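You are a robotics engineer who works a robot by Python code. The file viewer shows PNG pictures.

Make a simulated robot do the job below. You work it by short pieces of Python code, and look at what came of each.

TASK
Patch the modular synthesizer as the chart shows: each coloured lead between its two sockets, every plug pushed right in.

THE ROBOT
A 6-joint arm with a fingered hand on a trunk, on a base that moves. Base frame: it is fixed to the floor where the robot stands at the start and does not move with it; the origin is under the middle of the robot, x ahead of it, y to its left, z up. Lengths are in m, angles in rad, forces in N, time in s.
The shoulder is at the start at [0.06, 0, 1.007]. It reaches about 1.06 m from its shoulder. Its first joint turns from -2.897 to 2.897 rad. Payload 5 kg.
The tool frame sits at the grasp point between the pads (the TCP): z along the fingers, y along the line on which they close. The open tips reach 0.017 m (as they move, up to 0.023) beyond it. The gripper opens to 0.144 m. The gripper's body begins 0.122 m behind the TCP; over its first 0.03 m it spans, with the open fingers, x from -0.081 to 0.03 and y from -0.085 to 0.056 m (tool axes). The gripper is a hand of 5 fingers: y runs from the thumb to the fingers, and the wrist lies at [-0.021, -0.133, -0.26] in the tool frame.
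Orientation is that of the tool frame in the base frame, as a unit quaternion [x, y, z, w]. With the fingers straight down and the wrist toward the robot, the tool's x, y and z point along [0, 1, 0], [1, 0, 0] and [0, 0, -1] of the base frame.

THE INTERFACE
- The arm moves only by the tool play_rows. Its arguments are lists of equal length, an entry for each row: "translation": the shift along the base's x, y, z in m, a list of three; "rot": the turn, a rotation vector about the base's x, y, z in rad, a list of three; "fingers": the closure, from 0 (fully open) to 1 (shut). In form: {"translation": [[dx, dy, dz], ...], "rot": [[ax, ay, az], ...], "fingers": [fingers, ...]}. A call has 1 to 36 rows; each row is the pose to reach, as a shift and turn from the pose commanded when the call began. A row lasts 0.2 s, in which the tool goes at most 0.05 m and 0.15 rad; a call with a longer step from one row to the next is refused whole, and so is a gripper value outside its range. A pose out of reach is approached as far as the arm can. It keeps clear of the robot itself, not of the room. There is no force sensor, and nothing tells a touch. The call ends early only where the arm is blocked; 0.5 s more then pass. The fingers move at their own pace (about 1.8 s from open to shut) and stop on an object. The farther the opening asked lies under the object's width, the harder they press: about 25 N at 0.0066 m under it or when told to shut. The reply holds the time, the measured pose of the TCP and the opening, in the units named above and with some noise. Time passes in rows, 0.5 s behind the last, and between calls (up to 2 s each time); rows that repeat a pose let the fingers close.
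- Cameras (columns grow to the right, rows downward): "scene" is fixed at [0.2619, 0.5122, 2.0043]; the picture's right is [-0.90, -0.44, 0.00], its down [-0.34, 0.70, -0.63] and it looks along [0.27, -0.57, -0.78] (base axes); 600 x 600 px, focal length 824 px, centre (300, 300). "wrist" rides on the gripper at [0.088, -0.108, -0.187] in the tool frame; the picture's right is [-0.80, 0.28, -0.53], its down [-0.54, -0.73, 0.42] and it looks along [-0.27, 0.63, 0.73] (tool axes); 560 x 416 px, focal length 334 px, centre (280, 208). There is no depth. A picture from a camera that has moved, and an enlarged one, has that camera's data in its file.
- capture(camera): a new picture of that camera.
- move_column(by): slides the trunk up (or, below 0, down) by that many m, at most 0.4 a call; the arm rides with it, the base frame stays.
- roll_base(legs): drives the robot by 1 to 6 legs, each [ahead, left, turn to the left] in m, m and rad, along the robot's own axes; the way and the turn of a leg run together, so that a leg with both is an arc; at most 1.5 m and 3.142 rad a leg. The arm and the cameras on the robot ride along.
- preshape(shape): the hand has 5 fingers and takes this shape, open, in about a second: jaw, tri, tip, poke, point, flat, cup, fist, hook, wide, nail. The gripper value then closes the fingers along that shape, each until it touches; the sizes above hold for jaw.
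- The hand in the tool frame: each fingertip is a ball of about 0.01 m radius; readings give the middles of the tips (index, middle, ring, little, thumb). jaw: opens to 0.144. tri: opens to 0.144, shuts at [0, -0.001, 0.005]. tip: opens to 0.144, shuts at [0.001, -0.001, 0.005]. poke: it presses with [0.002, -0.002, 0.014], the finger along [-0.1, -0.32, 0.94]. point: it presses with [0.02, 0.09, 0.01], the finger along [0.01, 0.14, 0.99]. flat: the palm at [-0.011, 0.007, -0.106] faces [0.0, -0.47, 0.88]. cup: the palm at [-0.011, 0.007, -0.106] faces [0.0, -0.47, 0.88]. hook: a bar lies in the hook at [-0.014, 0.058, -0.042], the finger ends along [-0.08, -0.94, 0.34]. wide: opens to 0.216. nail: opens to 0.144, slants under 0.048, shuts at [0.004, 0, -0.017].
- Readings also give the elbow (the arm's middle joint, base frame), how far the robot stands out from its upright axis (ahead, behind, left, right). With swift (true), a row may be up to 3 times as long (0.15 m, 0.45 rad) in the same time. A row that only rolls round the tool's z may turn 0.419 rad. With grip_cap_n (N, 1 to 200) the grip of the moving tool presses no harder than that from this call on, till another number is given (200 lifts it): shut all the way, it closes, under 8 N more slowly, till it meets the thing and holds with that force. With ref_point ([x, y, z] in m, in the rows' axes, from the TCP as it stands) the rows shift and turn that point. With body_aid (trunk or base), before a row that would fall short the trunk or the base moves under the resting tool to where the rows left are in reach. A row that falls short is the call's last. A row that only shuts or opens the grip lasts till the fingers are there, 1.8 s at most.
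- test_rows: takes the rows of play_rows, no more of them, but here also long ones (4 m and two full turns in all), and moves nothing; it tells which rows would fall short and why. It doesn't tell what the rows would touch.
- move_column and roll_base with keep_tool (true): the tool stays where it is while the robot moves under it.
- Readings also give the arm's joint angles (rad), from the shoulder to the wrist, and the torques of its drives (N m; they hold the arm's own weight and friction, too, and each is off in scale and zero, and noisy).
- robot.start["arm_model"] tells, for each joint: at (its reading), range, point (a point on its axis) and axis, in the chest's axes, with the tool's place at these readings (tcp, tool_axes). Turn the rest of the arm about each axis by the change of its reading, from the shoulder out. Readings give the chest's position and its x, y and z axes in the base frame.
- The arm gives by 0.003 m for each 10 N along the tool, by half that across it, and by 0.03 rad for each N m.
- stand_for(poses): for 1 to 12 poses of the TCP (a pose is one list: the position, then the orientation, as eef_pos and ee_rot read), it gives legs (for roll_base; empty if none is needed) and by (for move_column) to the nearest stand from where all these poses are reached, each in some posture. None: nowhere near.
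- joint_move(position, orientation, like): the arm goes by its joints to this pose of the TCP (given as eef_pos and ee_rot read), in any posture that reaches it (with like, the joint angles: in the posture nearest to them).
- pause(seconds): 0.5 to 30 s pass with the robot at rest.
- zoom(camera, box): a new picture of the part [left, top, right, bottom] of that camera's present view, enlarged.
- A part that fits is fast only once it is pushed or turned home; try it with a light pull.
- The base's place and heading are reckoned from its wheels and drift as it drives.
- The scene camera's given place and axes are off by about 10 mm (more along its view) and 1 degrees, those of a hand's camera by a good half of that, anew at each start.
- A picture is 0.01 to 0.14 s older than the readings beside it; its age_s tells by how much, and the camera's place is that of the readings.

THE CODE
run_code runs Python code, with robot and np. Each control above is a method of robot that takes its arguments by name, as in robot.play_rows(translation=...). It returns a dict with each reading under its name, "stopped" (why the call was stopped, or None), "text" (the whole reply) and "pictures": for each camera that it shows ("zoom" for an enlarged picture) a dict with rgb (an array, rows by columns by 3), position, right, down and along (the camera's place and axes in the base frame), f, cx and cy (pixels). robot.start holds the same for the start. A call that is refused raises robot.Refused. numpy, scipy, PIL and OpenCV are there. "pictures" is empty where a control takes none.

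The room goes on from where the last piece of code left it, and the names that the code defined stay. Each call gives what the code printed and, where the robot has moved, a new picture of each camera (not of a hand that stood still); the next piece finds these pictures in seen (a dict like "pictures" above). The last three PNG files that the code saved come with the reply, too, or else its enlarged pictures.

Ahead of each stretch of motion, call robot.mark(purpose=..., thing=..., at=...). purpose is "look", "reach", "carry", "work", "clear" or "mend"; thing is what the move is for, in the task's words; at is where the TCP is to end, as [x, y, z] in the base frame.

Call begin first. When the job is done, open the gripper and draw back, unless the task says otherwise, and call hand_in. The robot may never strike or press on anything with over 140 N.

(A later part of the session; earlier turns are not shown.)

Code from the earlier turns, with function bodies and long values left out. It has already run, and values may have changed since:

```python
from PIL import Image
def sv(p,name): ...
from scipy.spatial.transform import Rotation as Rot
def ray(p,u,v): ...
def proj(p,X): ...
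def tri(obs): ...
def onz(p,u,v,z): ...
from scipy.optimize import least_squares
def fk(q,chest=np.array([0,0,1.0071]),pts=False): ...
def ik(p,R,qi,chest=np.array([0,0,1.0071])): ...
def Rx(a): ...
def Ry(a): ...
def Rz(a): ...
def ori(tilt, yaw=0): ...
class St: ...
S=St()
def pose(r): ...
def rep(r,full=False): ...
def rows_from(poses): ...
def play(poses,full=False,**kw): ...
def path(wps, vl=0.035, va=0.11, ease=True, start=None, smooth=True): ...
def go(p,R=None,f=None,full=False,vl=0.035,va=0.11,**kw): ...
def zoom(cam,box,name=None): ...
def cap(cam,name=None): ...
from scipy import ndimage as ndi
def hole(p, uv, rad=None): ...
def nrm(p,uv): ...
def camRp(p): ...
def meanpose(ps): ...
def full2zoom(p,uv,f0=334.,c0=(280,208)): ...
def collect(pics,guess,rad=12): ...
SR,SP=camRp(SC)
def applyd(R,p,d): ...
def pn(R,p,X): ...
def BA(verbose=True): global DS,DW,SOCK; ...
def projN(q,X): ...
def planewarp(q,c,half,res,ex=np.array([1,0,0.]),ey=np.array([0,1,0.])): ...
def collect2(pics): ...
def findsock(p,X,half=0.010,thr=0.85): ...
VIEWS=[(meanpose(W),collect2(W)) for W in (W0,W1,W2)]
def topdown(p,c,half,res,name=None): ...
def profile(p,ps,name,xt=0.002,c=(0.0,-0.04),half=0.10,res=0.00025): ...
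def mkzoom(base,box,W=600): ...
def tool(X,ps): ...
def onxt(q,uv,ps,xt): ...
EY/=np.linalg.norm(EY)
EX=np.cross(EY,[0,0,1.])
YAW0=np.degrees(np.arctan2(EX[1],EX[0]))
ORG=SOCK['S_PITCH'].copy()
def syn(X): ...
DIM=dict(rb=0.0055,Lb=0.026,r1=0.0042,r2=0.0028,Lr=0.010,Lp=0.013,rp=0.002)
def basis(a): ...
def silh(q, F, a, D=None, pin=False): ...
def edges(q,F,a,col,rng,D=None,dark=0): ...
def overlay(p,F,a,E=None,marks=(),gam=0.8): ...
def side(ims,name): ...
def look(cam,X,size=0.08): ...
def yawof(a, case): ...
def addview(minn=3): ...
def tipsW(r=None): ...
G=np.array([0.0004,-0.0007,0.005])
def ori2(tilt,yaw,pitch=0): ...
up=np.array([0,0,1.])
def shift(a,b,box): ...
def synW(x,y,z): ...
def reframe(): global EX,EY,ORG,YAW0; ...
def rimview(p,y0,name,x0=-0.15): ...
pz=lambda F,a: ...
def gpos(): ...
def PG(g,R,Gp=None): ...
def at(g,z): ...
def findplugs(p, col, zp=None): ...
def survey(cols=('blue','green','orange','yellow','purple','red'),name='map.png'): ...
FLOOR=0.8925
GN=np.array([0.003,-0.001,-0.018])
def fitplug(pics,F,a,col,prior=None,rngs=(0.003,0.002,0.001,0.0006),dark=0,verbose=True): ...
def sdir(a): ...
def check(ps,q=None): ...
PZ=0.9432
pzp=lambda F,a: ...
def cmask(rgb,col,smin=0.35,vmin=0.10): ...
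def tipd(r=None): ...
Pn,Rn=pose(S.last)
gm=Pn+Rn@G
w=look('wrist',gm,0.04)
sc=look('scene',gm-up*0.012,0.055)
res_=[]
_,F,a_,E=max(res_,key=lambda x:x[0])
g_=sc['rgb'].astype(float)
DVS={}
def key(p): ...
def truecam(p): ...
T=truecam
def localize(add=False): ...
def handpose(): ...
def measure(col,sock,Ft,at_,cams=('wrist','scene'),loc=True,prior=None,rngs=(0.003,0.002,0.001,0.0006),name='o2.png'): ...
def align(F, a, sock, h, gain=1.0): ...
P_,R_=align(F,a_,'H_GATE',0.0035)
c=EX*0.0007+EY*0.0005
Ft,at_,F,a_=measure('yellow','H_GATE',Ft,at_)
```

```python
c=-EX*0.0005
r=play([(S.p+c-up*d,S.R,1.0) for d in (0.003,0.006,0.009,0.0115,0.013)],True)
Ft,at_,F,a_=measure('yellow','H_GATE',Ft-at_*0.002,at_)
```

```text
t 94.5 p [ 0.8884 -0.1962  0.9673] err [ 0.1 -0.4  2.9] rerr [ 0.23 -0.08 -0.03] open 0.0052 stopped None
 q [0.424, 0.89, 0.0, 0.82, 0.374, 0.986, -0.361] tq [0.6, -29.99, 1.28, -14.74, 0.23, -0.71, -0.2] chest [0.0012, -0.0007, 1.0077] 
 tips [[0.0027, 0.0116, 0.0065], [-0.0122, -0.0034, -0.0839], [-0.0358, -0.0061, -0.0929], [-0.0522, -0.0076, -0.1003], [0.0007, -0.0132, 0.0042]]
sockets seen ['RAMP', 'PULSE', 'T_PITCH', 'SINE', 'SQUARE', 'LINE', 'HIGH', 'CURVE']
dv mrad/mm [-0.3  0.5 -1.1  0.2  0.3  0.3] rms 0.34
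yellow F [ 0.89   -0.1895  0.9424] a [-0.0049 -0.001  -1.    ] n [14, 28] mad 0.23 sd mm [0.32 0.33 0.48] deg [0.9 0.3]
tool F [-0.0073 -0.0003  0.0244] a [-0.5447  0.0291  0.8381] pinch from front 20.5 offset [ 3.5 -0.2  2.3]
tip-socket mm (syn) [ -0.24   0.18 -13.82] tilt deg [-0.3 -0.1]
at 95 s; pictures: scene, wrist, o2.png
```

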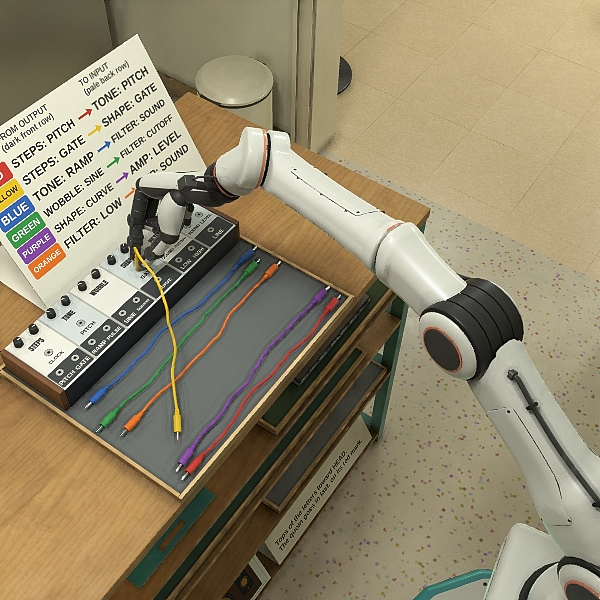

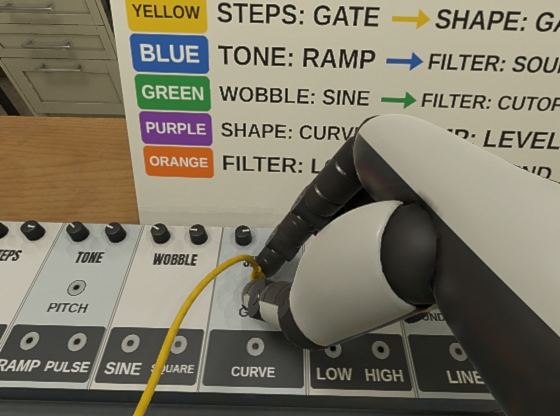

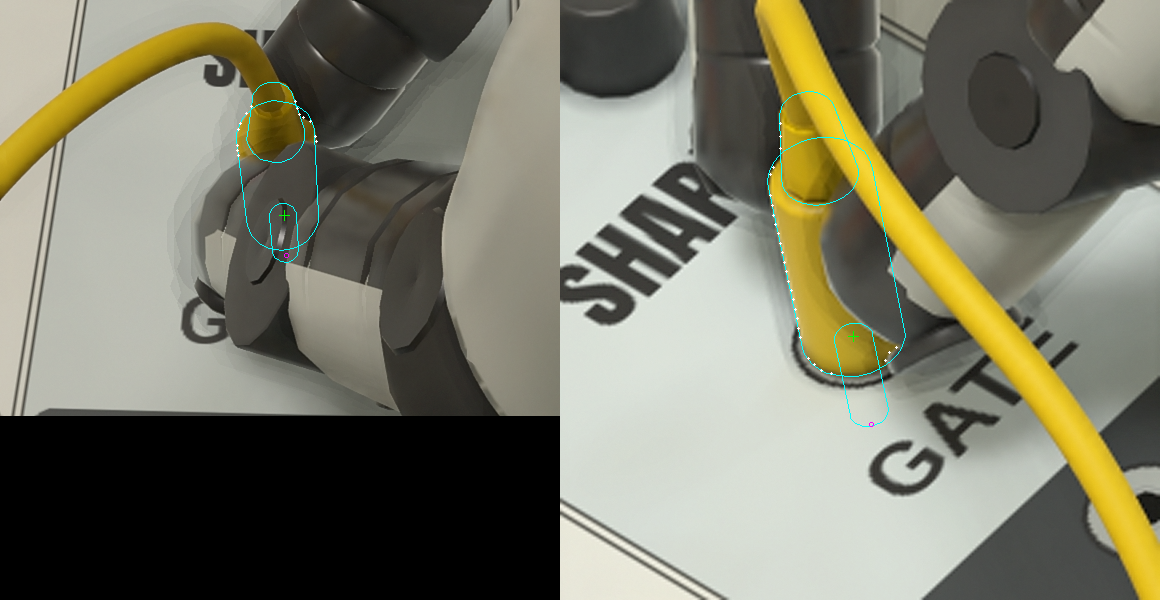

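```python
sa=look('scene',SOCK['H_GATE']+up*0.008,0.045)
r=play([(S.p+up*0.003,S.R,1.0),(S.p+up*0.0055,S.R,1.0)],True)
sb=look('scene',SOCK['H_GATE']+up*0.008,0.045)
Ft,at_,F,a_=measure('yellow','H_GATE',Ft+at_*0.002,at_)
side([overlay(i,SOCK['H_GATE'],-up) for i in (sa,sb)],'o.png')
```

```text
t 95.9 p [ 0.8884 -0.1952  0.9692] err [ 0.1  0.6 -0.7] rerr [0.2  0.16 0.03] open 0.0062 stopped None
 q [0.422, 0.888, 0.0, 0.819, 0.363, 0.993, -0.354] tq [0.18, -36.7, 1.53, -19.18, 1.27, -0.55, 0.12] chest [0.0018, -0.0009, 1.0077] 
 tips [[0.0016, 0.0124, 0.0057], [-0.0121, -0.0018, -0.0838], [-0.0358, -0.0061, -0.0929], [-0.0525, -0.0075, -0.1009], [-0.0002, -0.0141, 0.0039]]
sockets seen ['RAMP', 'PULSE', 'T_PITCH', 'SINE', 'LINE', 'HIGH', 'CURVE']
dv mrad/mm [-0.5  0.3 -1.6  0.2  0.3 -0.3] rms 0.22
yellow F [ 0.8898 -0.1894  0.9422] a [ 0.0014 -0.0113 -0.9999] n [16, 28] mad 0.2 sd mm [0.25 0.27 0.39] deg [0.7 0.3]
tool F [-0.0092  0.0004  0.0261] a [-0.5482  0.0429  0.8352] pinch from front 23.0 offset [3.  0.1 1.9]
tip-socket mm (syn) [ -0.38   0.12 -14.03] tilt deg [ 0.2 -0.6]
at 96 s; pictures: scene, wrist, o2.png, o.png
```

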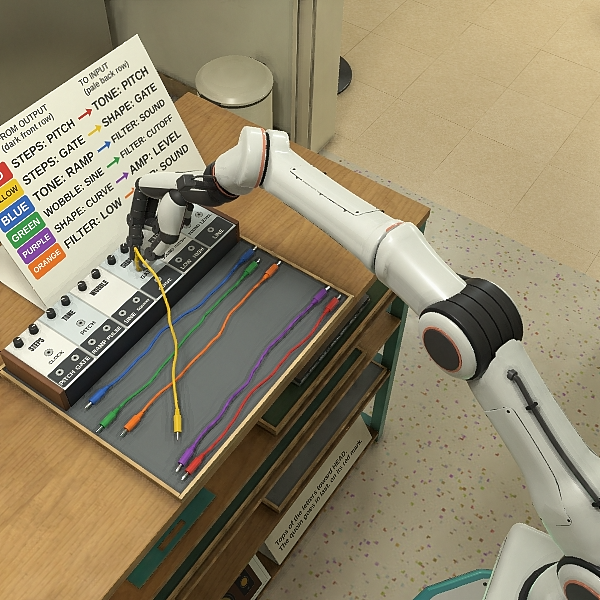

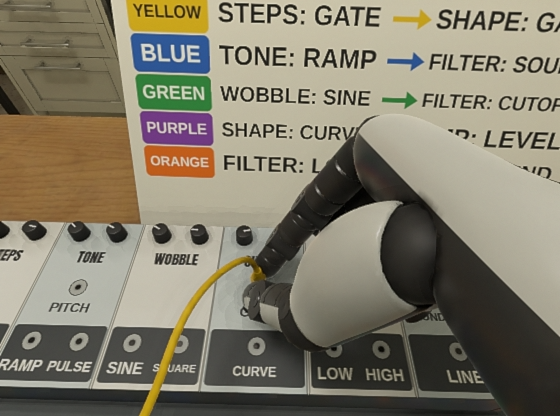

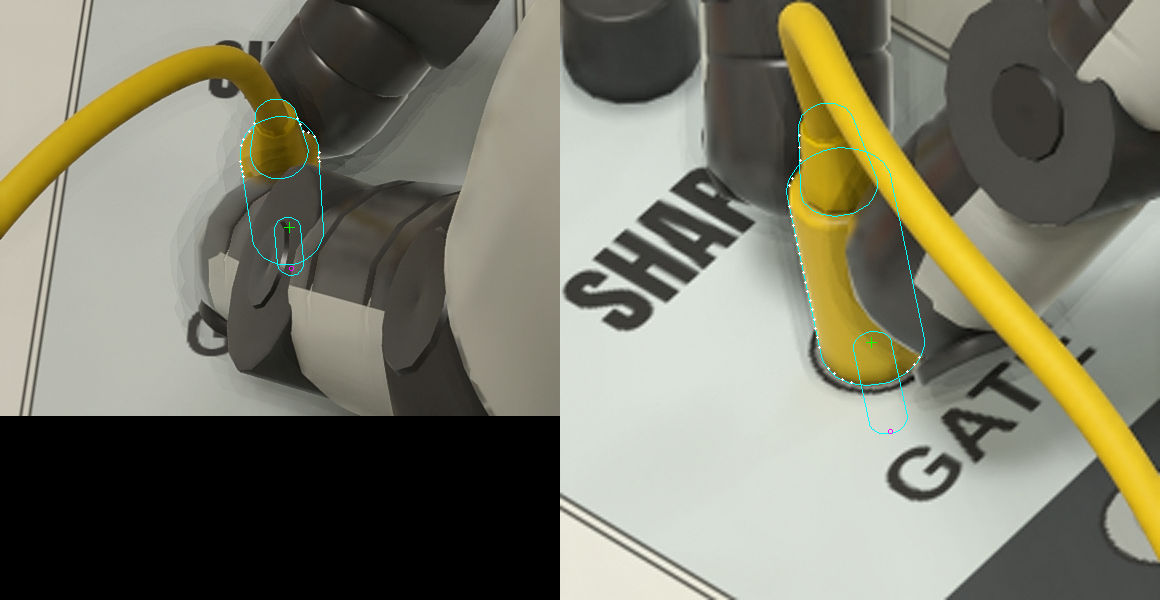

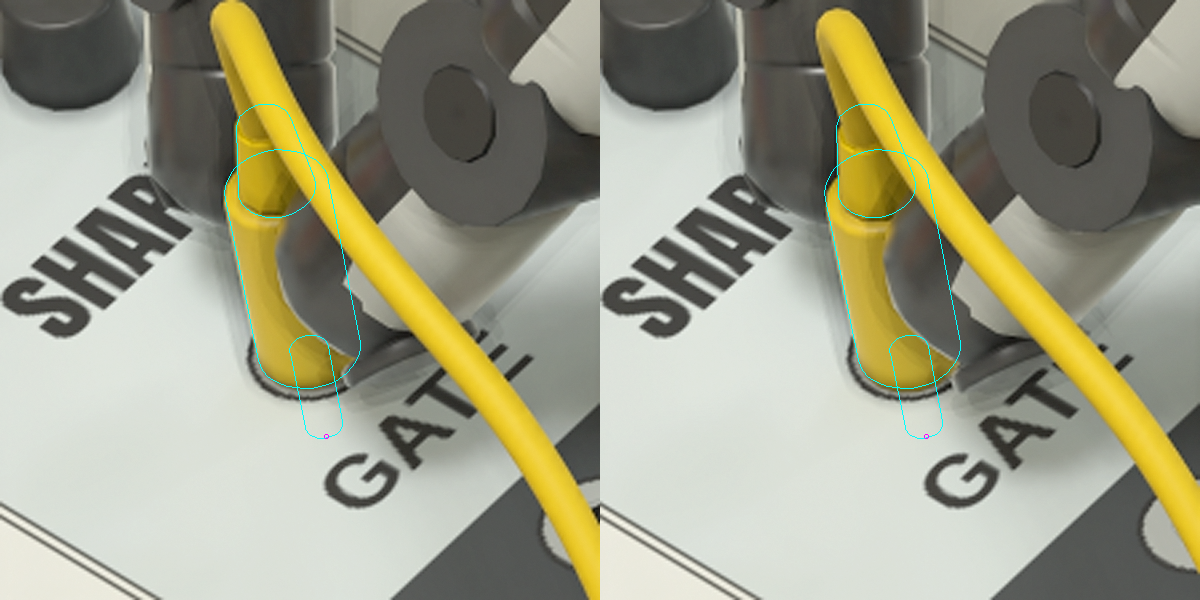

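```python
PL=survey(('yellow','purple','orange','red'))
```

```text
yellow centre [-183.5  -51.6] dir 131.8 n 45
purple centre [-229.2  -15.7] dir 95.8 n 49
purple centre [-219.9 -385.3] dir -92.6 n 52
orange centre [-294.   -83.8] dir -30.8 n 6
orange centre [-126.6  -12.9] dir 90.4 n 54
orange centre [-119.3 -382.5] dir -89.6 n 52
red centre [-247.3  -11.1] dir 90.3 n 54
red centre [-247.3 -380.7] dir -90.2 n 52
at 96 s; pictures: map.png
```

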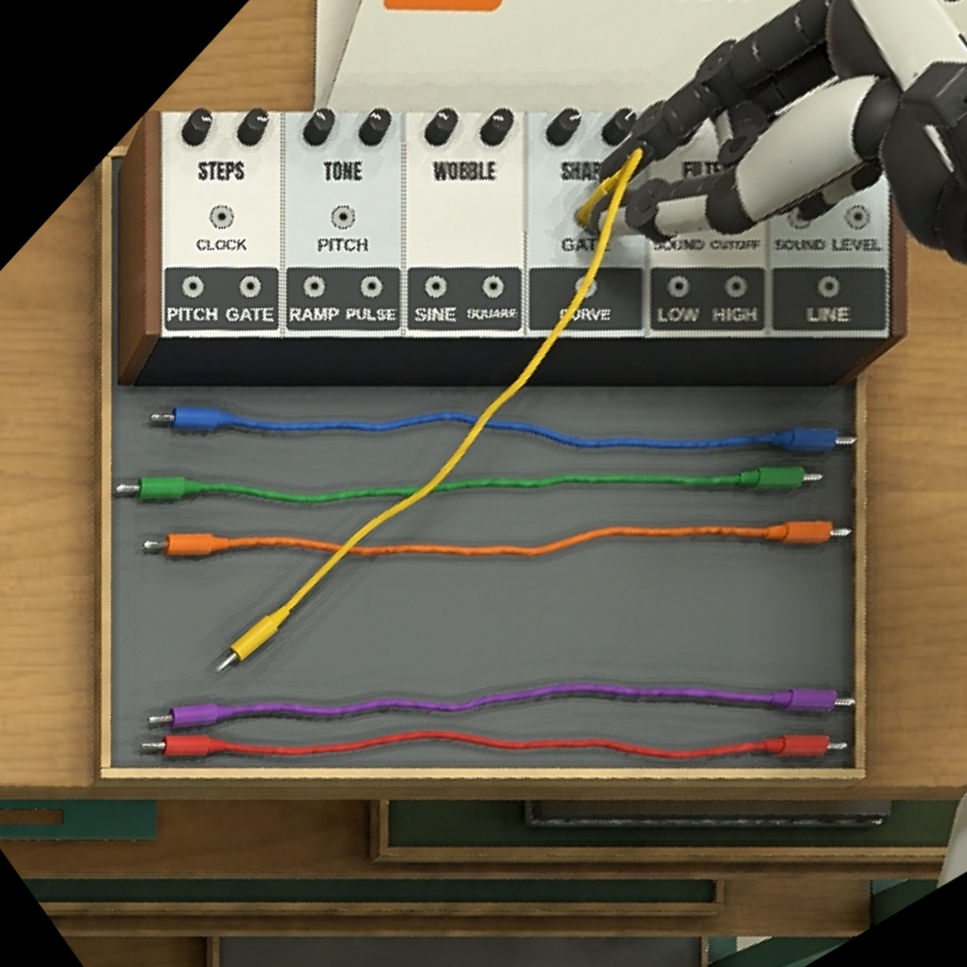

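```python
def release(f=0.86,back=0.04,rise=0.012):
    lean=-S.R[:,2].copy();lean[2]=0;lean/=np.linalg.norm(lean)
    ps=[(S.p.copy(),S.R,f)]
    return ps,[(S.p+lean*0.018+up*0.010,S.R,f),(S.p+lean*back+up*(back+rise),S.R,f)]
def nail_hover(F,a,case,s=0.014,surf=None,h=0.05):
    a=np.array([a[0],a[1],0]);a/=np.linalg.norm(a)
    R=ori2(0,yawof(a,case),0);g=at(F-a*s,(FLOOR if surf is None else surf)+h)
    return g,R
Fy,ay=PL['yellow'][0]
g,R=nail_hover(Fy,ay,'B')
ps,wp=release()
robot.mark(purpose='clear',thing='yellow plug in SHAPE: GATE',at=wp[-1][0].tolist())
wp+=[(PG(synW(-0.10,-0.17,0.07),ori2(-15,YAW0+10),GN),ori2(-15,YAW0+10),0.8),(PG(g+up*0.012,R,GN),R,0.7)]
ps+=path(wp,vl=0.03,va=0.11,start=ps[-1]);check(ps)
r=play(ps[:5]);robot.mark(purpose='reach',thing='yellow lead, free plug',at=PG(at(g,FLOOR+0.0105),R,GN).tolist())
```

```text
rows 17 ikerr 0.0 max step [0.04 0.1  0.   0.17 0.06 0.1  0.1 ] min|q6| 0.87 end [ 0.15  0.34  0.    1.66  0.41  0.87 -1.34]
t 98.2 p [ 0.8694 -0.2304  1.0224] err [ 2.1 -0.3  1.1] rerr [ 0.19 -0.18  0.01] open 0.0217 stopped None
at 98 s; pictures: scene, wrist
```

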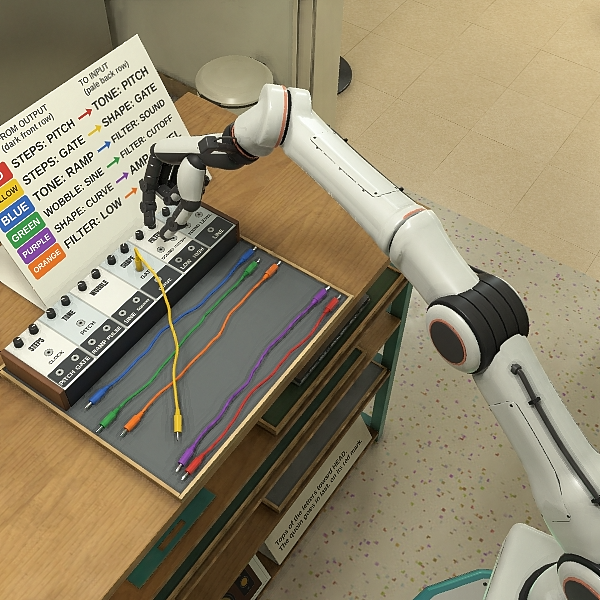

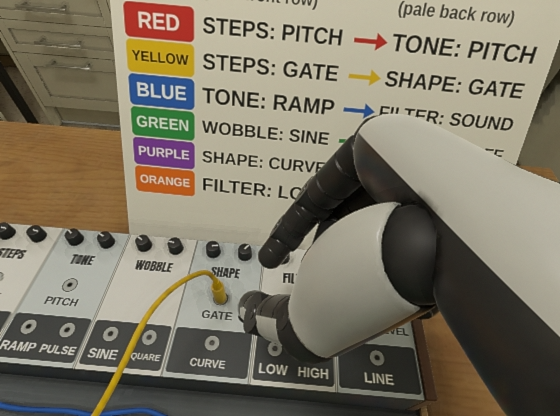

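```python
def nail_approach(F,a,case,via=None,s=0.014,h=0.026,surf=None):
    g,R=nail_hover(F,a,case,s,surf,h)
    wp=([] if via is None else via)+[(PG(g+up*0.025,R,GN),R,0.85),(PG(g,R,GN),R,0.85)]
    ps=path(wp,vl=0.025,va=0.11)
    n=len(ps);ps=[(p,R_,min(0.85,max(f,S.f+(i+1)*0.11))) for i,(p,R_,f) in enumerate(ps)]
    check(ps);play(ps,True)
    return g,R
def nail_refine(col,F,a,g,R,s=0.014,zs=None):
    w=look('wrist',at(g,(FLOOR if zs is None else zs)+0.015),0.09)
    zp=ORG[2]-0.0444 if zs is None else zs+0.0054
    F,a,E=fitplug([w],F,a,col,prior=lambda F,a:np.array([(F[2]-zp)/0.0005,a[2]/0.01]),rngs=(0.005,0.003,0.002,0.001,0.0006))
    tw=tipsW();mid=pose(S.last)[0]+pose(S.last)[1]@GN
    d=(F-a*s)-mid;d[2]=0
    print('plug',syn(F-a*s),sdir(a),'offset in hand axes mm',(R.T@d*1000).round(1))
    overlay(w,F,a,E[0],tw,gam=0.7).save('o.png')
    return F,a,d
Rm=ori2(-15,YAW0+10)
r=go(PG(synW(-0.09,-0.20,0.085),Rm,GN),Rm,0.6,vl=0.035)
r=robot.preshape(shape='nail');S.f=0.0
g,R=nail_approach(Fy,ay,'B')
Fy,ay,d=nail_refine('yellow',Fy,ay,g,R)
```

```text
t 100.0 p [ 0.7661 -0.1426  1.0093] err [-0.2  0.3  0.2] rerr [ 0.04 -0.29 -0.04] open 0.0563 stopped None
rows 11 ikerr 0.0 max step [0.04 0.05 0.   0.08 0.03 0.04 0.09] min|q6| 0.79 end [ 0.15  0.37  0.    1.7   0.48  0.79 -1.4 ]
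t 104.7 p [0.6965 0.0121 0.9006] err [-1.  -0.8  0.1] rerr [ 0.05  0.1  -0.03] open 0.0204 stopped None
 q [0.147, 0.368, 0.0, 1.7, 0.483, 0.796, -1.396] tq [1.27, -23.98, 1.65, -17.49, 0.93, -0.15, 0.13] chest [0.0011, -0.0004, 1.0071] 
 tips [[0.004, 0.0212, -0.0164], [-0.0116, -0.0052, -0.0669], [-0.0352, -0.0104, -0.078], [-0.0516, -0.0121, -0.088], [0.0031, -0.0226, -0.0181]]
yellow F [0.6914 0.0304 0.8979] a [-0.2284  0.9736  0.0002] n [7] mad 0.02 sd mm [0.36 0.19 0.5 ] deg [0.9 0.5]
plug [-0.1835 -0.0505 -0.0444] [111.6   0. ] offset in hand axes mm [2. 2. 0.]
at 105 s; pictures: scene, wrist, o.png
```

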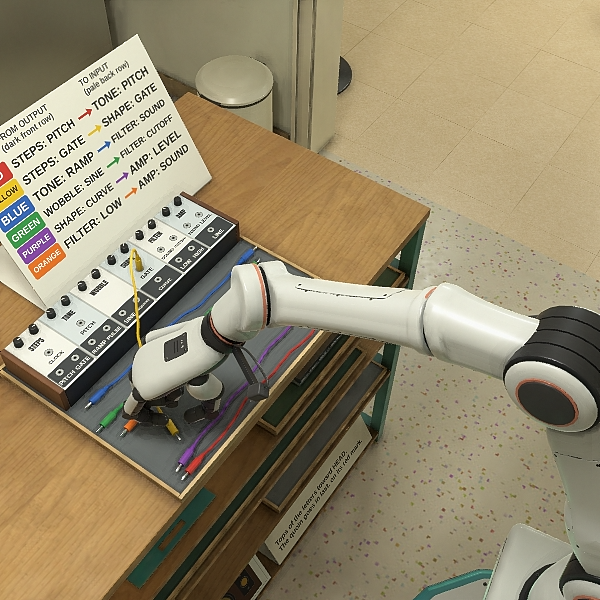

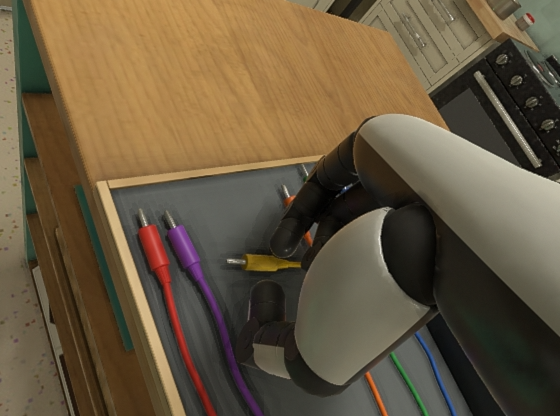

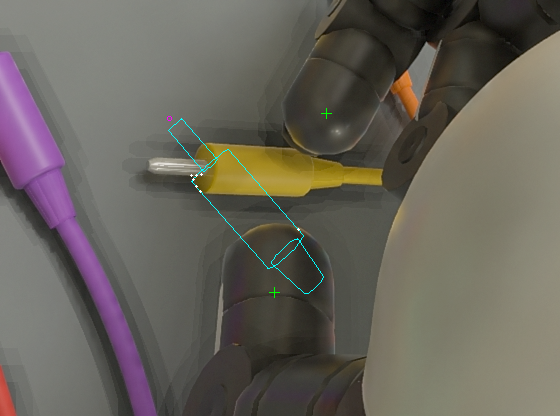

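```python
def locate(col,near,zp=None,cam='wrist',size=0.12,extra=(),show=True):
    zp=ORG[2]-0.0444 if zp is None else zp
    near=at(near,zp);p=look(cam,near,size);q=T(p);rs=0.0003
    im,ok=planewarp(q,near,size*0.7,rs,ex=EX,ey=EY)
    m=ndi.binary_opening(cmask(im,col)&ok,iterations=2)
    dt=ndi.distance_transform_edt(m)*rs
    lab,n=ndi.label(dt>0.0036);c=[]
    for i in range(1,n+1):
        ij=np.argwhere(lab==i)
        if len(ij)<40: continue
        cc=ij.mean(0);d=np.linalg.svd(ij-cc,full_matrices=False)[2][0]
        X=near+(EX*(cc[0]-im.shape[0]//2)+EY*(cc[1]-im.shape[0]//2))*rs
        c.append((np.linalg.norm(X-near),X,EX*d[0]+EY*d[1]))
    _,X,a0=min(c,key=lambda x:x[0]);best=None
    p2=look(cam,X,0.065);pics=[p2]+list(extra)
    for sg in (1,-1):
      for dr in (0,-12,12):
        for ds in (0.011,0.015):
            a=Rz(dr)@a0*sg
            F,a,E=fitplug(pics,X+a*ds,a,col,prior=lambda F,a:np.array([(F[2]-zp)/0.0005,a[2]/0.015]),rngs=(0.004,0.002,0.001,0.0005),verbose=False)
            sc=sum(len(e) for e in E)
            if best is None or sc>best[0]: best=(sc,F,a,E)
    sc,F,a,E=best
    print(col,'centre',(syn(F-a*0.013)*1000).round(1),'dir',sdir(a),'n',sc)
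    if show: overlay(p2,F,a,E[0],tipsW(),gam=0.7).save('o.png')
    return F,a
Fy,ay=locate('yellow',g)
```

```text
yellow centre [-178.6  -41.9  -44. ] dir [159.8  -0.3] n 51
at 105 s; pictures: o.png
```

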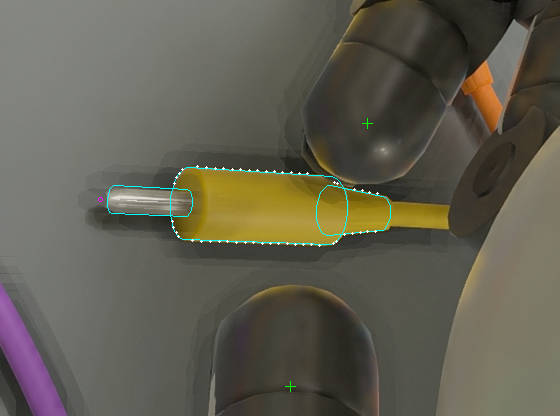

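```python
def nail_pick(F,a,case,s=0.014,surf=None,dyaw=0,lift=0.032,thing=''):
    a=np.array([a[0],a[1],0]);a/=np.linalg.norm(a)
    surf=FLOOR if surf is None else surf
    R=ori2(0,yawof(a,case)+dyaw,0);Pd=PG(at(F-a*s,surf+0.0105),R,GN)
    ps=[]
    if Rot.from_matrix(R@S.R.T).magnitude()>0.06 or np.linalg.norm((Pd-S.p)[:2])>0.003:
        ps=path([(Pd+up*0.013,R,0.85)],vl=0.008,va=0.12)
    ps+=[(Pd+up*0.006,R,0.85),(Pd+up*0.0015,R,0.85),(Pd,R,0.85),(Pd,R,0.85)]
    check(ps);play(ps)
    wa=zoom('wrist',[235,225,325,315])
    play([(Pd,R,1.0)],grip_cap_n=5)
    robot.mark(purpose='carry',thing=thing,at=(Pd+up*lift).tolist())
    play([(Pd+up*0.008*i,R,1.0) for i in range(1,int(round(lift/0.008))+1)],True)
    wc=zoom('wrist',[235,225,325,315]);print('tips',tipd())
    side([overlay(i,None,None,gam=0.6) for i in (wa,wc)],'o.png')
    return tipd()>0.022
ok=nail_pick(Fy,ay,'B',dyaw=-4,thing='yellow lead, second plug')
```

```text
rows 10 ikerr 0.0 max step [0.01 0.04 0.   0.05 0.02 0.09 0.11] min|q6| 0.8 end [ 0.17  0.54  0.    1.49  0.43  1.14 -1.87]
t 106.9 p [0.7049 0.0241 0.8858] err [0.2 0.7 0.8] rerr [ 0.11 -0.03 -0.09] open 0.0209 stopped None
t 108.5 p [0.7052 0.024  0.8855] err [0.5 0.6 0.5] rerr [ 0.03  0.11 -0.09] open 0.0055 stopped None
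t 109.7 p [0.7055 0.0243 0.9149] err [ 0.8  0.9 -2.1] rerr [ 0.    0.   -0.09] open 0.0042 stopped None
 q [0.169, 0.503, 0.0, 1.461, 0.379, 1.199, -1.833] tq [0.87, -26.58, 1.47, -17.33, 1.25, 0.85, 0.24] chest [0.0012, -0.0004, 1.0071] 
 tips [[0.0051, 0.0099, -0.0161], [-0.0115, -0.0035, -0.081], [-0.0364, -0.0071, -0.0903], [-0.0526, -0.0075, -0.0975], [0.0031, -0.0166, -0.0168]]
tips 0.026584581997842287
at 110 s; pictures: scene, wrist, o.png
```

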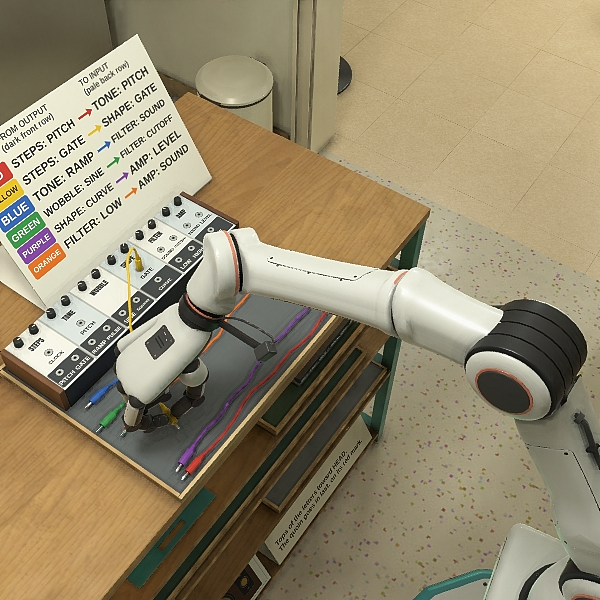

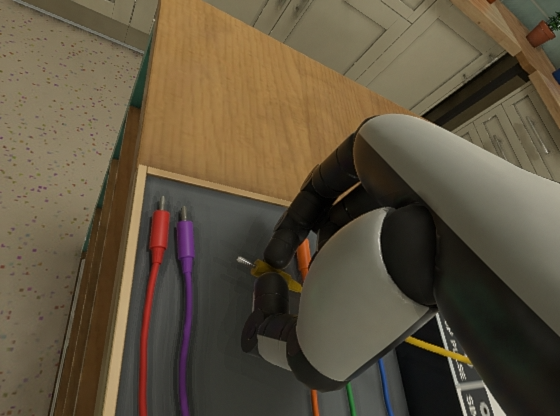

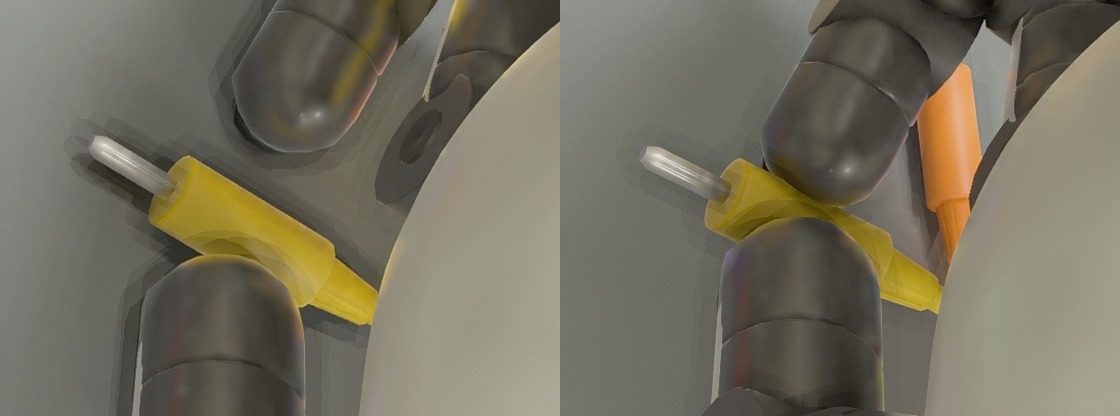

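```python
st=synW(-0.002,-0.008,0);st[2]=PZ
Rs=ori2(-3,YAW0-8,0)
robot.mark(purpose='carry',thing='yellow lead, second plug: to the panel edge for a pin-down grip',at=PG(st+up*0.011,Rs,GN).tolist())
R1=ori2(0,YAW0+35);R2=ori2(0,YAW0+3)
wp=[(PG(synW(-0.115,-0.005,0.045),R1,GN),R1,1.0),(PG(synW(-0.015,0.022,0.055),R2,GN),R2,1.0),(PG(st+up*0.026,Rs,GN),Rs,1.0)]
ps=path(wp,vl=0.02,va=0.12);check(ps)
r=play(ps,True)
w=look('wrist',st+up*0.02,0.12);sc=zoom('scene',[0,210,220,430])
side([overlay(i,None,None,None,gam=0.7) for i in (w,sc)],'o.png')
```

```text
rows 14 ikerr 0.0 max step [0.03 0.06 0.   0.1  0.12 0.07 0.2 ] min|q6| 0.85 end [-0.05  0.76  0.    0.97 -0.47  0.93  0.21]
t 113.1 p [0.8814 0.0322 0.9518] err [0.7 2.  0.7] rerr [-0.06 -0.05 -0.15] open 0.0041 stopped None
 q [-0.051, 0.756, 0.0, 0.974, -0.471, 0.925, 0.22] tq [1.15, -34.43, 1.53, -18.92, -0.57, -2.31, 0.19] chest [0.0017, 0.0017, 1.0072] 
 tips [[0.0051, 0.0099, -0.0161], [-0.0115, -0.0035, -0.081], [-0.0364, -0.0071, -0.0903], [-0.0526, -0.0075, -0.0975], [0.0031, -0.0166, -0.0168]]
at 113 s; pictures: scene, wrist, o.png
```

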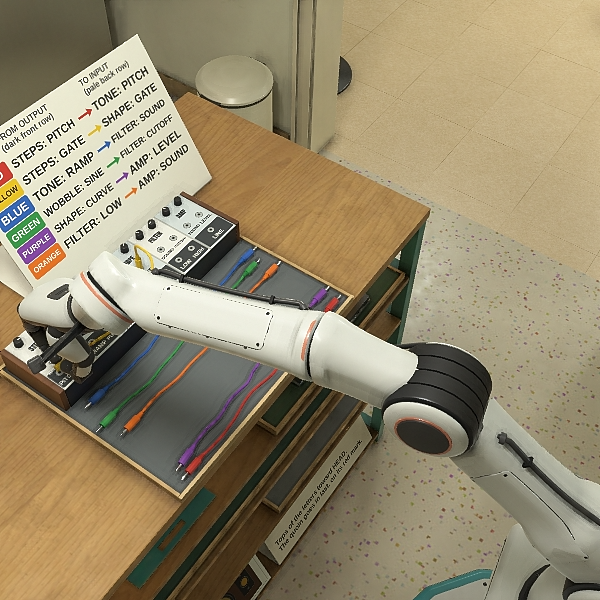

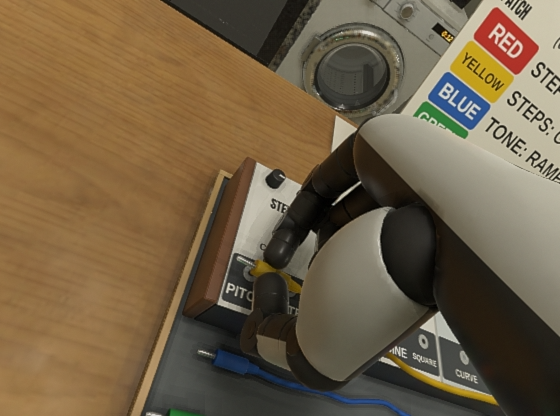

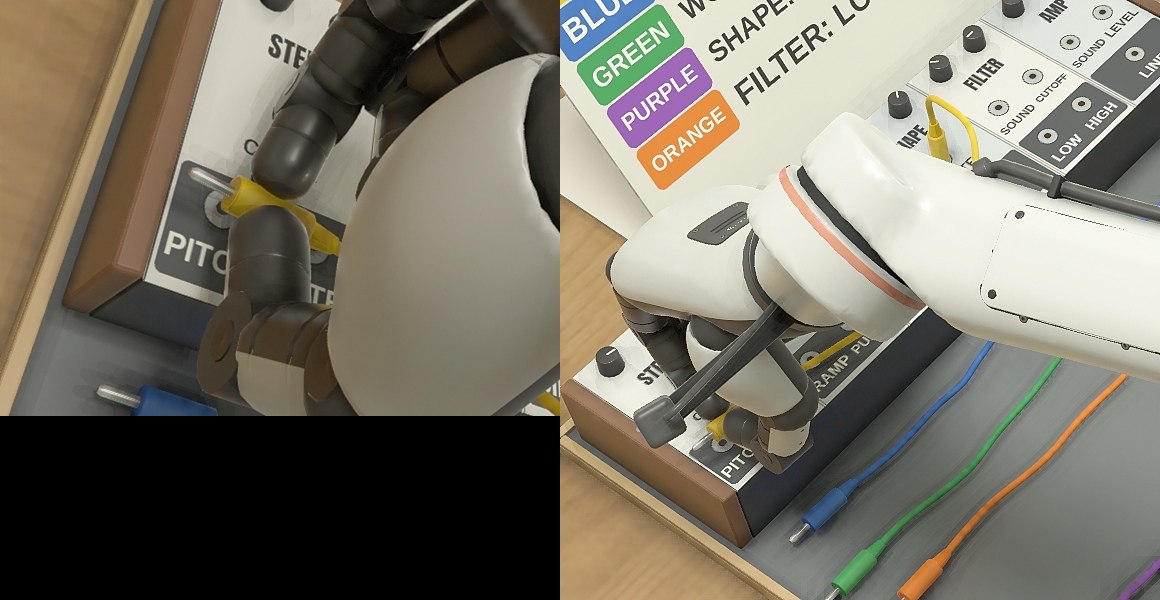

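```python
def nail_place(st,Rs,away=None):
    ps=path([(PG(st+up*0.0118,Rs,GN),Rs,1.0)],vl=0.008)
    ps+=[(ps[-1][0],Rs,0.83)]
    play(ps)
def lift_off(dtilt,dyaw_to,back=0.03,h=0.045):
    Rn=ori2(dtilt,dyaw_to)
    robot.mark(purpose='clear',thing='plug laid on the panel',at=(S.p+up*h-EX*back).tolist())
    ps=path([(S.p+up*0.016-EX*0.002,S.R,0.83),(S.p+up*h-EX*back,Rn,0.83)],vl=0.018)
    check(ps);play(ps)
st=at(synW(-0.008,-0.010,0),PZ);Rs=ori2(-3,YAW0-5,0)
nail_place(st,Rs)
lift_off(-20,YAW0-5)
r=robot.preshape(shape='tip');S.f=0.0;S.last=r
Fy,ay=locate('yellow',st,zp=ORG[2]+0.0058)
```

```text
t 115.5 p [0.8762 0.0289 0.9371] err [ 1.6 -0.2  0.2] rerr [-0.17 -0.2   0.03] open 0.0251 stopped None
rows 6 ikerr 0.0 max step [0.03 0.05 0.   0.07 0.16 0.05 0.07] min|q6| 0.74 end [ 0.07  0.57  0.    1.25  0.1   0.74 -0.08]
t 117.2 p [0.8467 0.0331 0.9811] err [ 1.7 -0.4 -0.8] rerr [ 0.07 -0.22  0.05] open 0.0251 stopped None
yellow centre [-16.7  -3.1   6.2] dir [42.5 -0. ] n 54
at 118 s; pictures: scene, wrist, o.png
```

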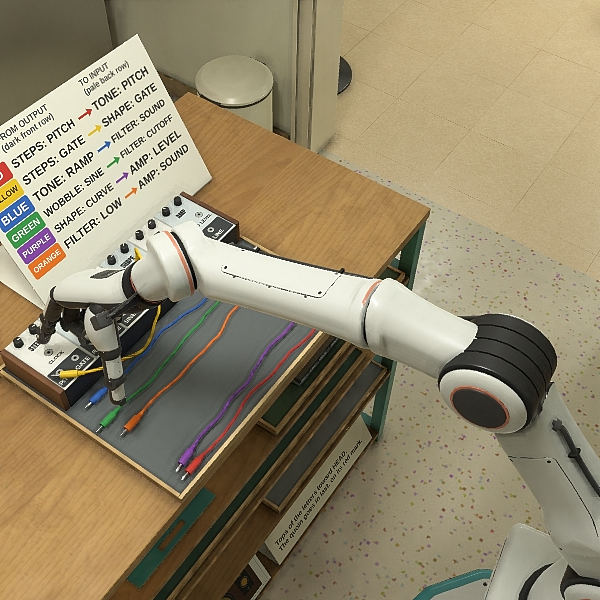

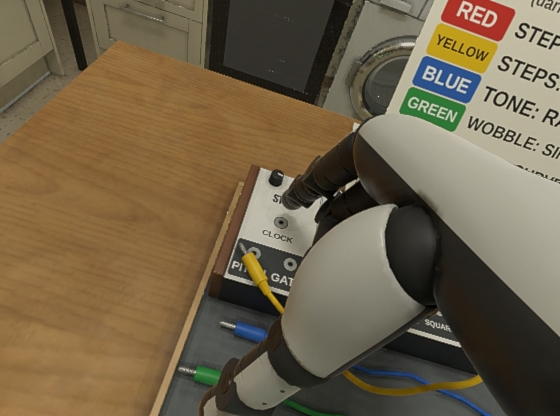

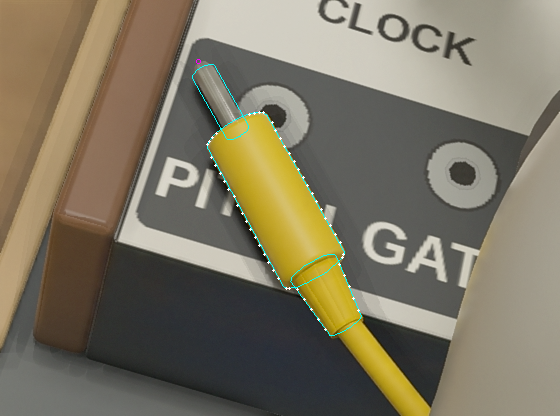

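```python
def tip_light(F,a,case,tilt,dyaw,hc,s=0.015,cap=2.0,via=()):
    a=np.array([a[0],a[1],0]);a/=np.linalg.norm(a)
    R=ori2(tilt,yawof(a,case)+dyaw,2);g=at(F-a*s,PZ+hc)
    robot.mark(purpose='reach',thing='plug on the panel edge',at=PG(g,R).tolist())
    ps=path(list(via)+[(PG(g+up*0.030,R),R,0.85),(PG(g+up*0.014,R),R,0.855)],vl=0.014,va=0.10)
    ps=[(p,R_,min(0.855,max(f,S.f+(i+1)*0.12))) for i,(p,R_,f) in enumerate(ps)]
    check(ps);play(ps,True)
    return g,R
g,R=tip_light(Fy,ay,'B',-38,10,0.0135)
Fy,ay=locate('yellow',g,zp=ORG[2]+0.0058,size=0.07)
print([syn(t) for t in tipsW()])
```

```text
rows 10 ikerr 0.0 max step [0.02 0.02 0.   0.05 0.21 0.08 0.29] min|q6| 0.27 end [-0.02  0.46  0.    1.56 -0.61  0.27  1.44]
t 120.7 p [0.8649 0.0367 0.9739] err [ 2.1  1.2 -0.5] rerr [-0.17 -0.12  0.29] open 0.0212 stopped None
 q [-0.021, 0.459, 0.0, 1.567, -0.6, 0.269, 1.431] tq [0.96, -28.48, 1.47, -18.87, -0.54, -2.38, 0.06] chest [0.0013, 0.0016, 1.0072] 
 tips [[0.0007, 0.0197, 0.0061], [-0.0132, -0.0058, -0.0668], [-0.0366, -0.0103, -0.0777], [-0.0506, -0.0111, -0.0881], [0.0, -0.0232, 0.0037]]
yellow centre [-16.1  -3.2   5.9] dir [42.5  0.1] n 26
[array([ 0.0005, -0.0146,  0.028 ]), array([-0.0349,  0.0098,  0.0278])]
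at 121 s; pictures: scene, wrist, o.png
```

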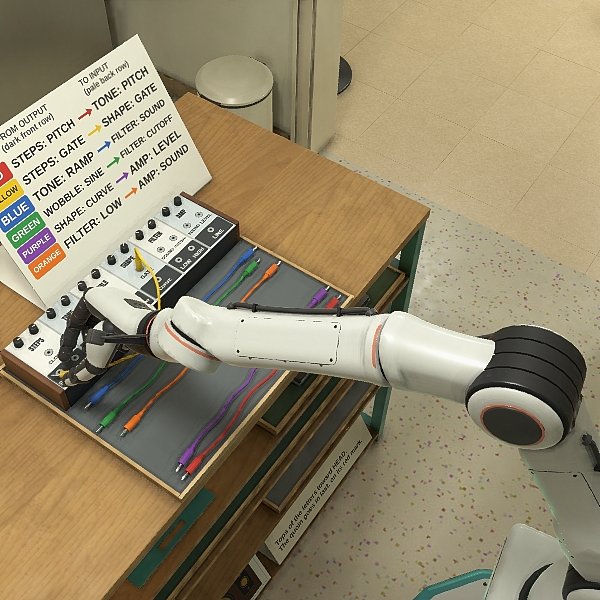

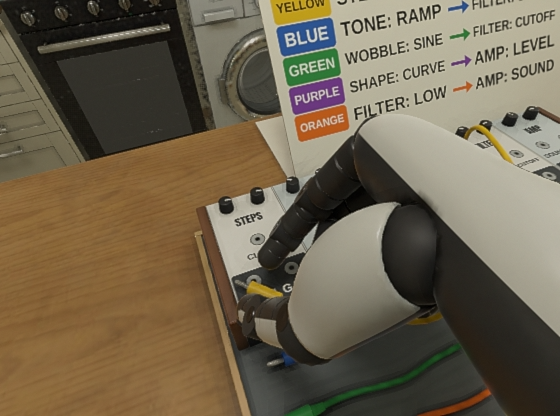

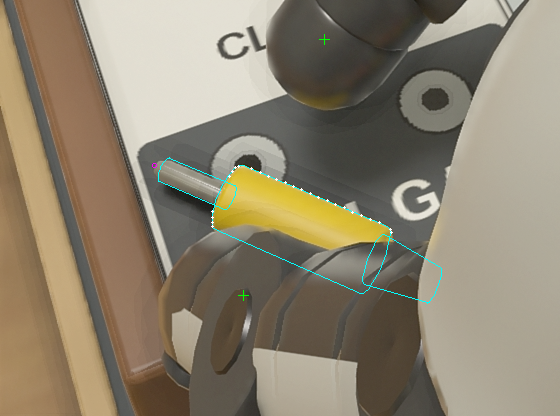

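```python
def edge_regrip(g1,R1,tilt,psi,yg,hc,pitch=20,cap=2.0,xg=-0.0255):
    ps=path([(PG(g1+up*0.006,R1),R1,0.86),(PG(g1,R1),R1,0.86)],vl=0.007)
    ps+=[(PG(g1,R1),R1,0.98)]
    play(ps,grip_cap_n=cap)
    wa=zoom('wrist',[225,235,305,325])
    R2=ori2(tilt,YAW0+psi,3);g2=at(synW(xg+0.001,yg,0),PZ+hc)
    R3=ori2(tilt,YAW0+psi,pitch);g3=at(synW(xg,yg,0),PZ+0.0056)
    robot.mark(purpose='work',thing='slide the plug to the panel edge for a centred grip',at=PG(g3,R3).tolist())
    ps=path([(PG(g2,R2),R2,0.98)],vl=0.008,va=0.10)
    ps2=[(p,R,0.95) for p,R,f in path([(PG(g3,R3),R3,0.95)],va=0.09,start=ps[-1])]
    check(ps+ps2);play(ps,True)
    wb=zoom('wrist',[225,235,305,325])
    play(ps2,True)
    wc=zoom('wrist',[225,235,305,325])
    side([overlay(i,None,None,gam=0.7).crop((60,0,460,416)) for i in (wa,wb,wc)],'o.png')
    return g3,R3
g3,R3=edge_regrip(at(synW(-0.0185,-0.0058,0),PZ+0.0135),R,-40,-12,-0.010,0.0135,21,xg=-0.0265)
sc=look('scene',g3,0.08);sv(sc,'o2.png')
```

```text
t 122.9 p [0.8617 0.0354 0.9614] err [-0.6  1.2  1. ] rerr [-0.17 -0.12  0.29] open 0.0044 stopped None
rows 13 ikerr 0.0 max step [0.03 0.02 0.   0.06 0.58 0.1  0.65] min|q6| 0.18 end [ 0.14  0.51  0.    1.71  2.09  0.5  -1.83]
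t 125.0 p [0.857  0.0299 0.9612] err [ 0.9 -0.5  0.9] rerr [-0.15 -0.32  0.17] open 0.0003 stopped None
 q [0.155, 0.555, 0.0, 1.478, 0.972, 0.506, -0.576] tq [1.72, -27.86, 1.27, -17.47, 0.46, -0.52, -0.1] chest [0.0013, 0.0014, 1.0072] 
 tips [[0.0021, 0.0098, 0.0068], [-0.0118, -0.0053, -0.0691], [-0.0353, -0.0103, -0.0806], [-0.0515, -0.0108, -0.0888], [-0.0004, -0.0142, 0.0054]]
t 126.6 p [0.8559 0.0296 0.9525] err [ 1.9 -1.3  0.1] rerr [0.06 0.18 0.09] open 0.0067 stopped None
 q [0.138, 0.508, 0.0, 1.712, 2.077, 0.494, -1.81] tq [0.71, -26.0, 1.48, -15.9, 0.22, 2.35, 0.01] chest [0.0012, 0.0013, 1.0072] 
 tips [[0.0004, 0.0151, 0.0061], [-0.0108, -0.005, -0.0682], [-0.0353, -0.0103, -0.0806], [-0.0515, -0.0108, -0.0888], [-0.0009, -0.016, 0.0046]]
at 127 s; pictures: scene, wrist, o.png, o2.png
```

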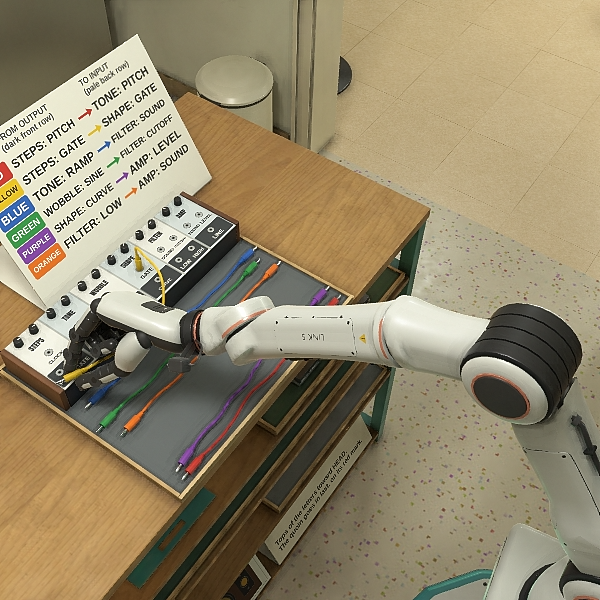

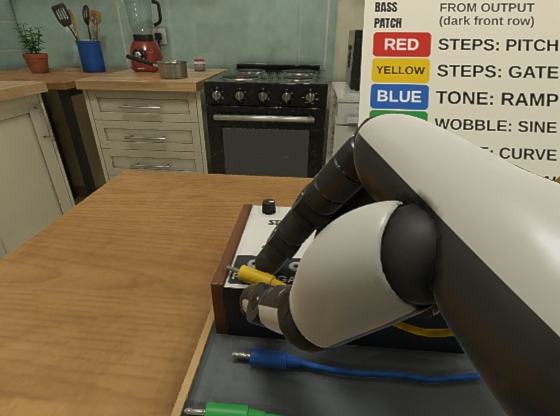

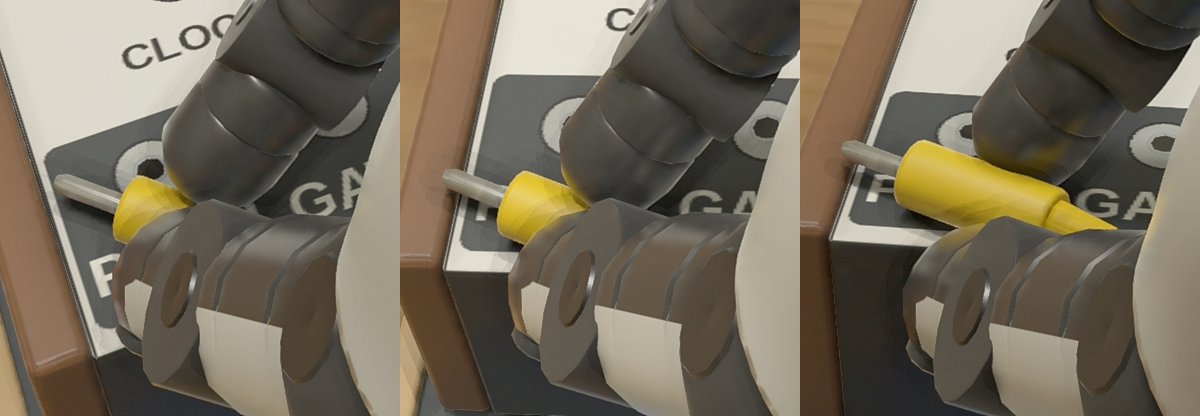

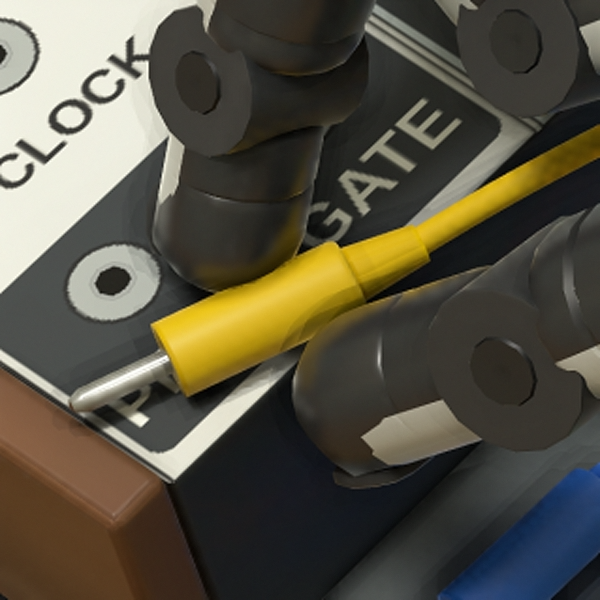

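```python
def pinch_check(col,F0,a0,cams=('wrist','scene'),zprior=True):
    pics=[look(c,F0-a0*0.012,0.06) for c in cams]
    pr=(lambda F,a:np.array([(F[2]-a[2]*0.013-ORG[2]-0.0058)/0.001,a[2]/0.1])) if zprior else None
    F,a,E=fitplug(pics,F0,a0,col,prior=pr,rngs=(0.006,0.004,0.002,0.001,0.0006))
    Pn,Rn=pose(S.last);tw=tipsW();m=(tw[0]+tw[1])/2
    d=(F-m)@a;off=F-a*d-m
    print('plug at pinch',(syn(F-a*d)*1000).round(1),'dir',sdir(a),'pinch from front',round(d*1000,1),'offset tool',(Rn.T@off*1000).round(1),'offset syn',(np.array([off@EX,off@EY,off[2]])*1000).round(1))
    print('tips',[(syn(t)*1000).round(1) for t in tw],'a tool',Rn.T@a)
    side([overlay(i,F,a,e_,tw,gam=0.8) for i,e_ in zip(pics,E)],'o2.png')
    return F,a
a0=Rz(-16)@EY
F,a_=pinch_check('yellow',synW(-0.018,0.008,0.0058),a0)
```

```text
yellow F [0.8662 0.049  0.9469] a [ 0.5829  0.8026 -0.1268] n [28, 39] mad 0.5 sd mm [0.18 0.19 0.26] deg [1.2 2.1]
plug at pinch [-26.9  -9.8   7. ] dir [62.4 -7.3] pinch from front 18.4 offset tool [ 2.  -2.6 -0.8] offset syn [-2.8  1.6  0.9]
tips [array([ -9.6, -13.5,  11.5]), array([-38.5,  -9.3,   0.7])] a tool [0.5939 0.2061 0.7777]
at 127 s; pictures: o2.png
```

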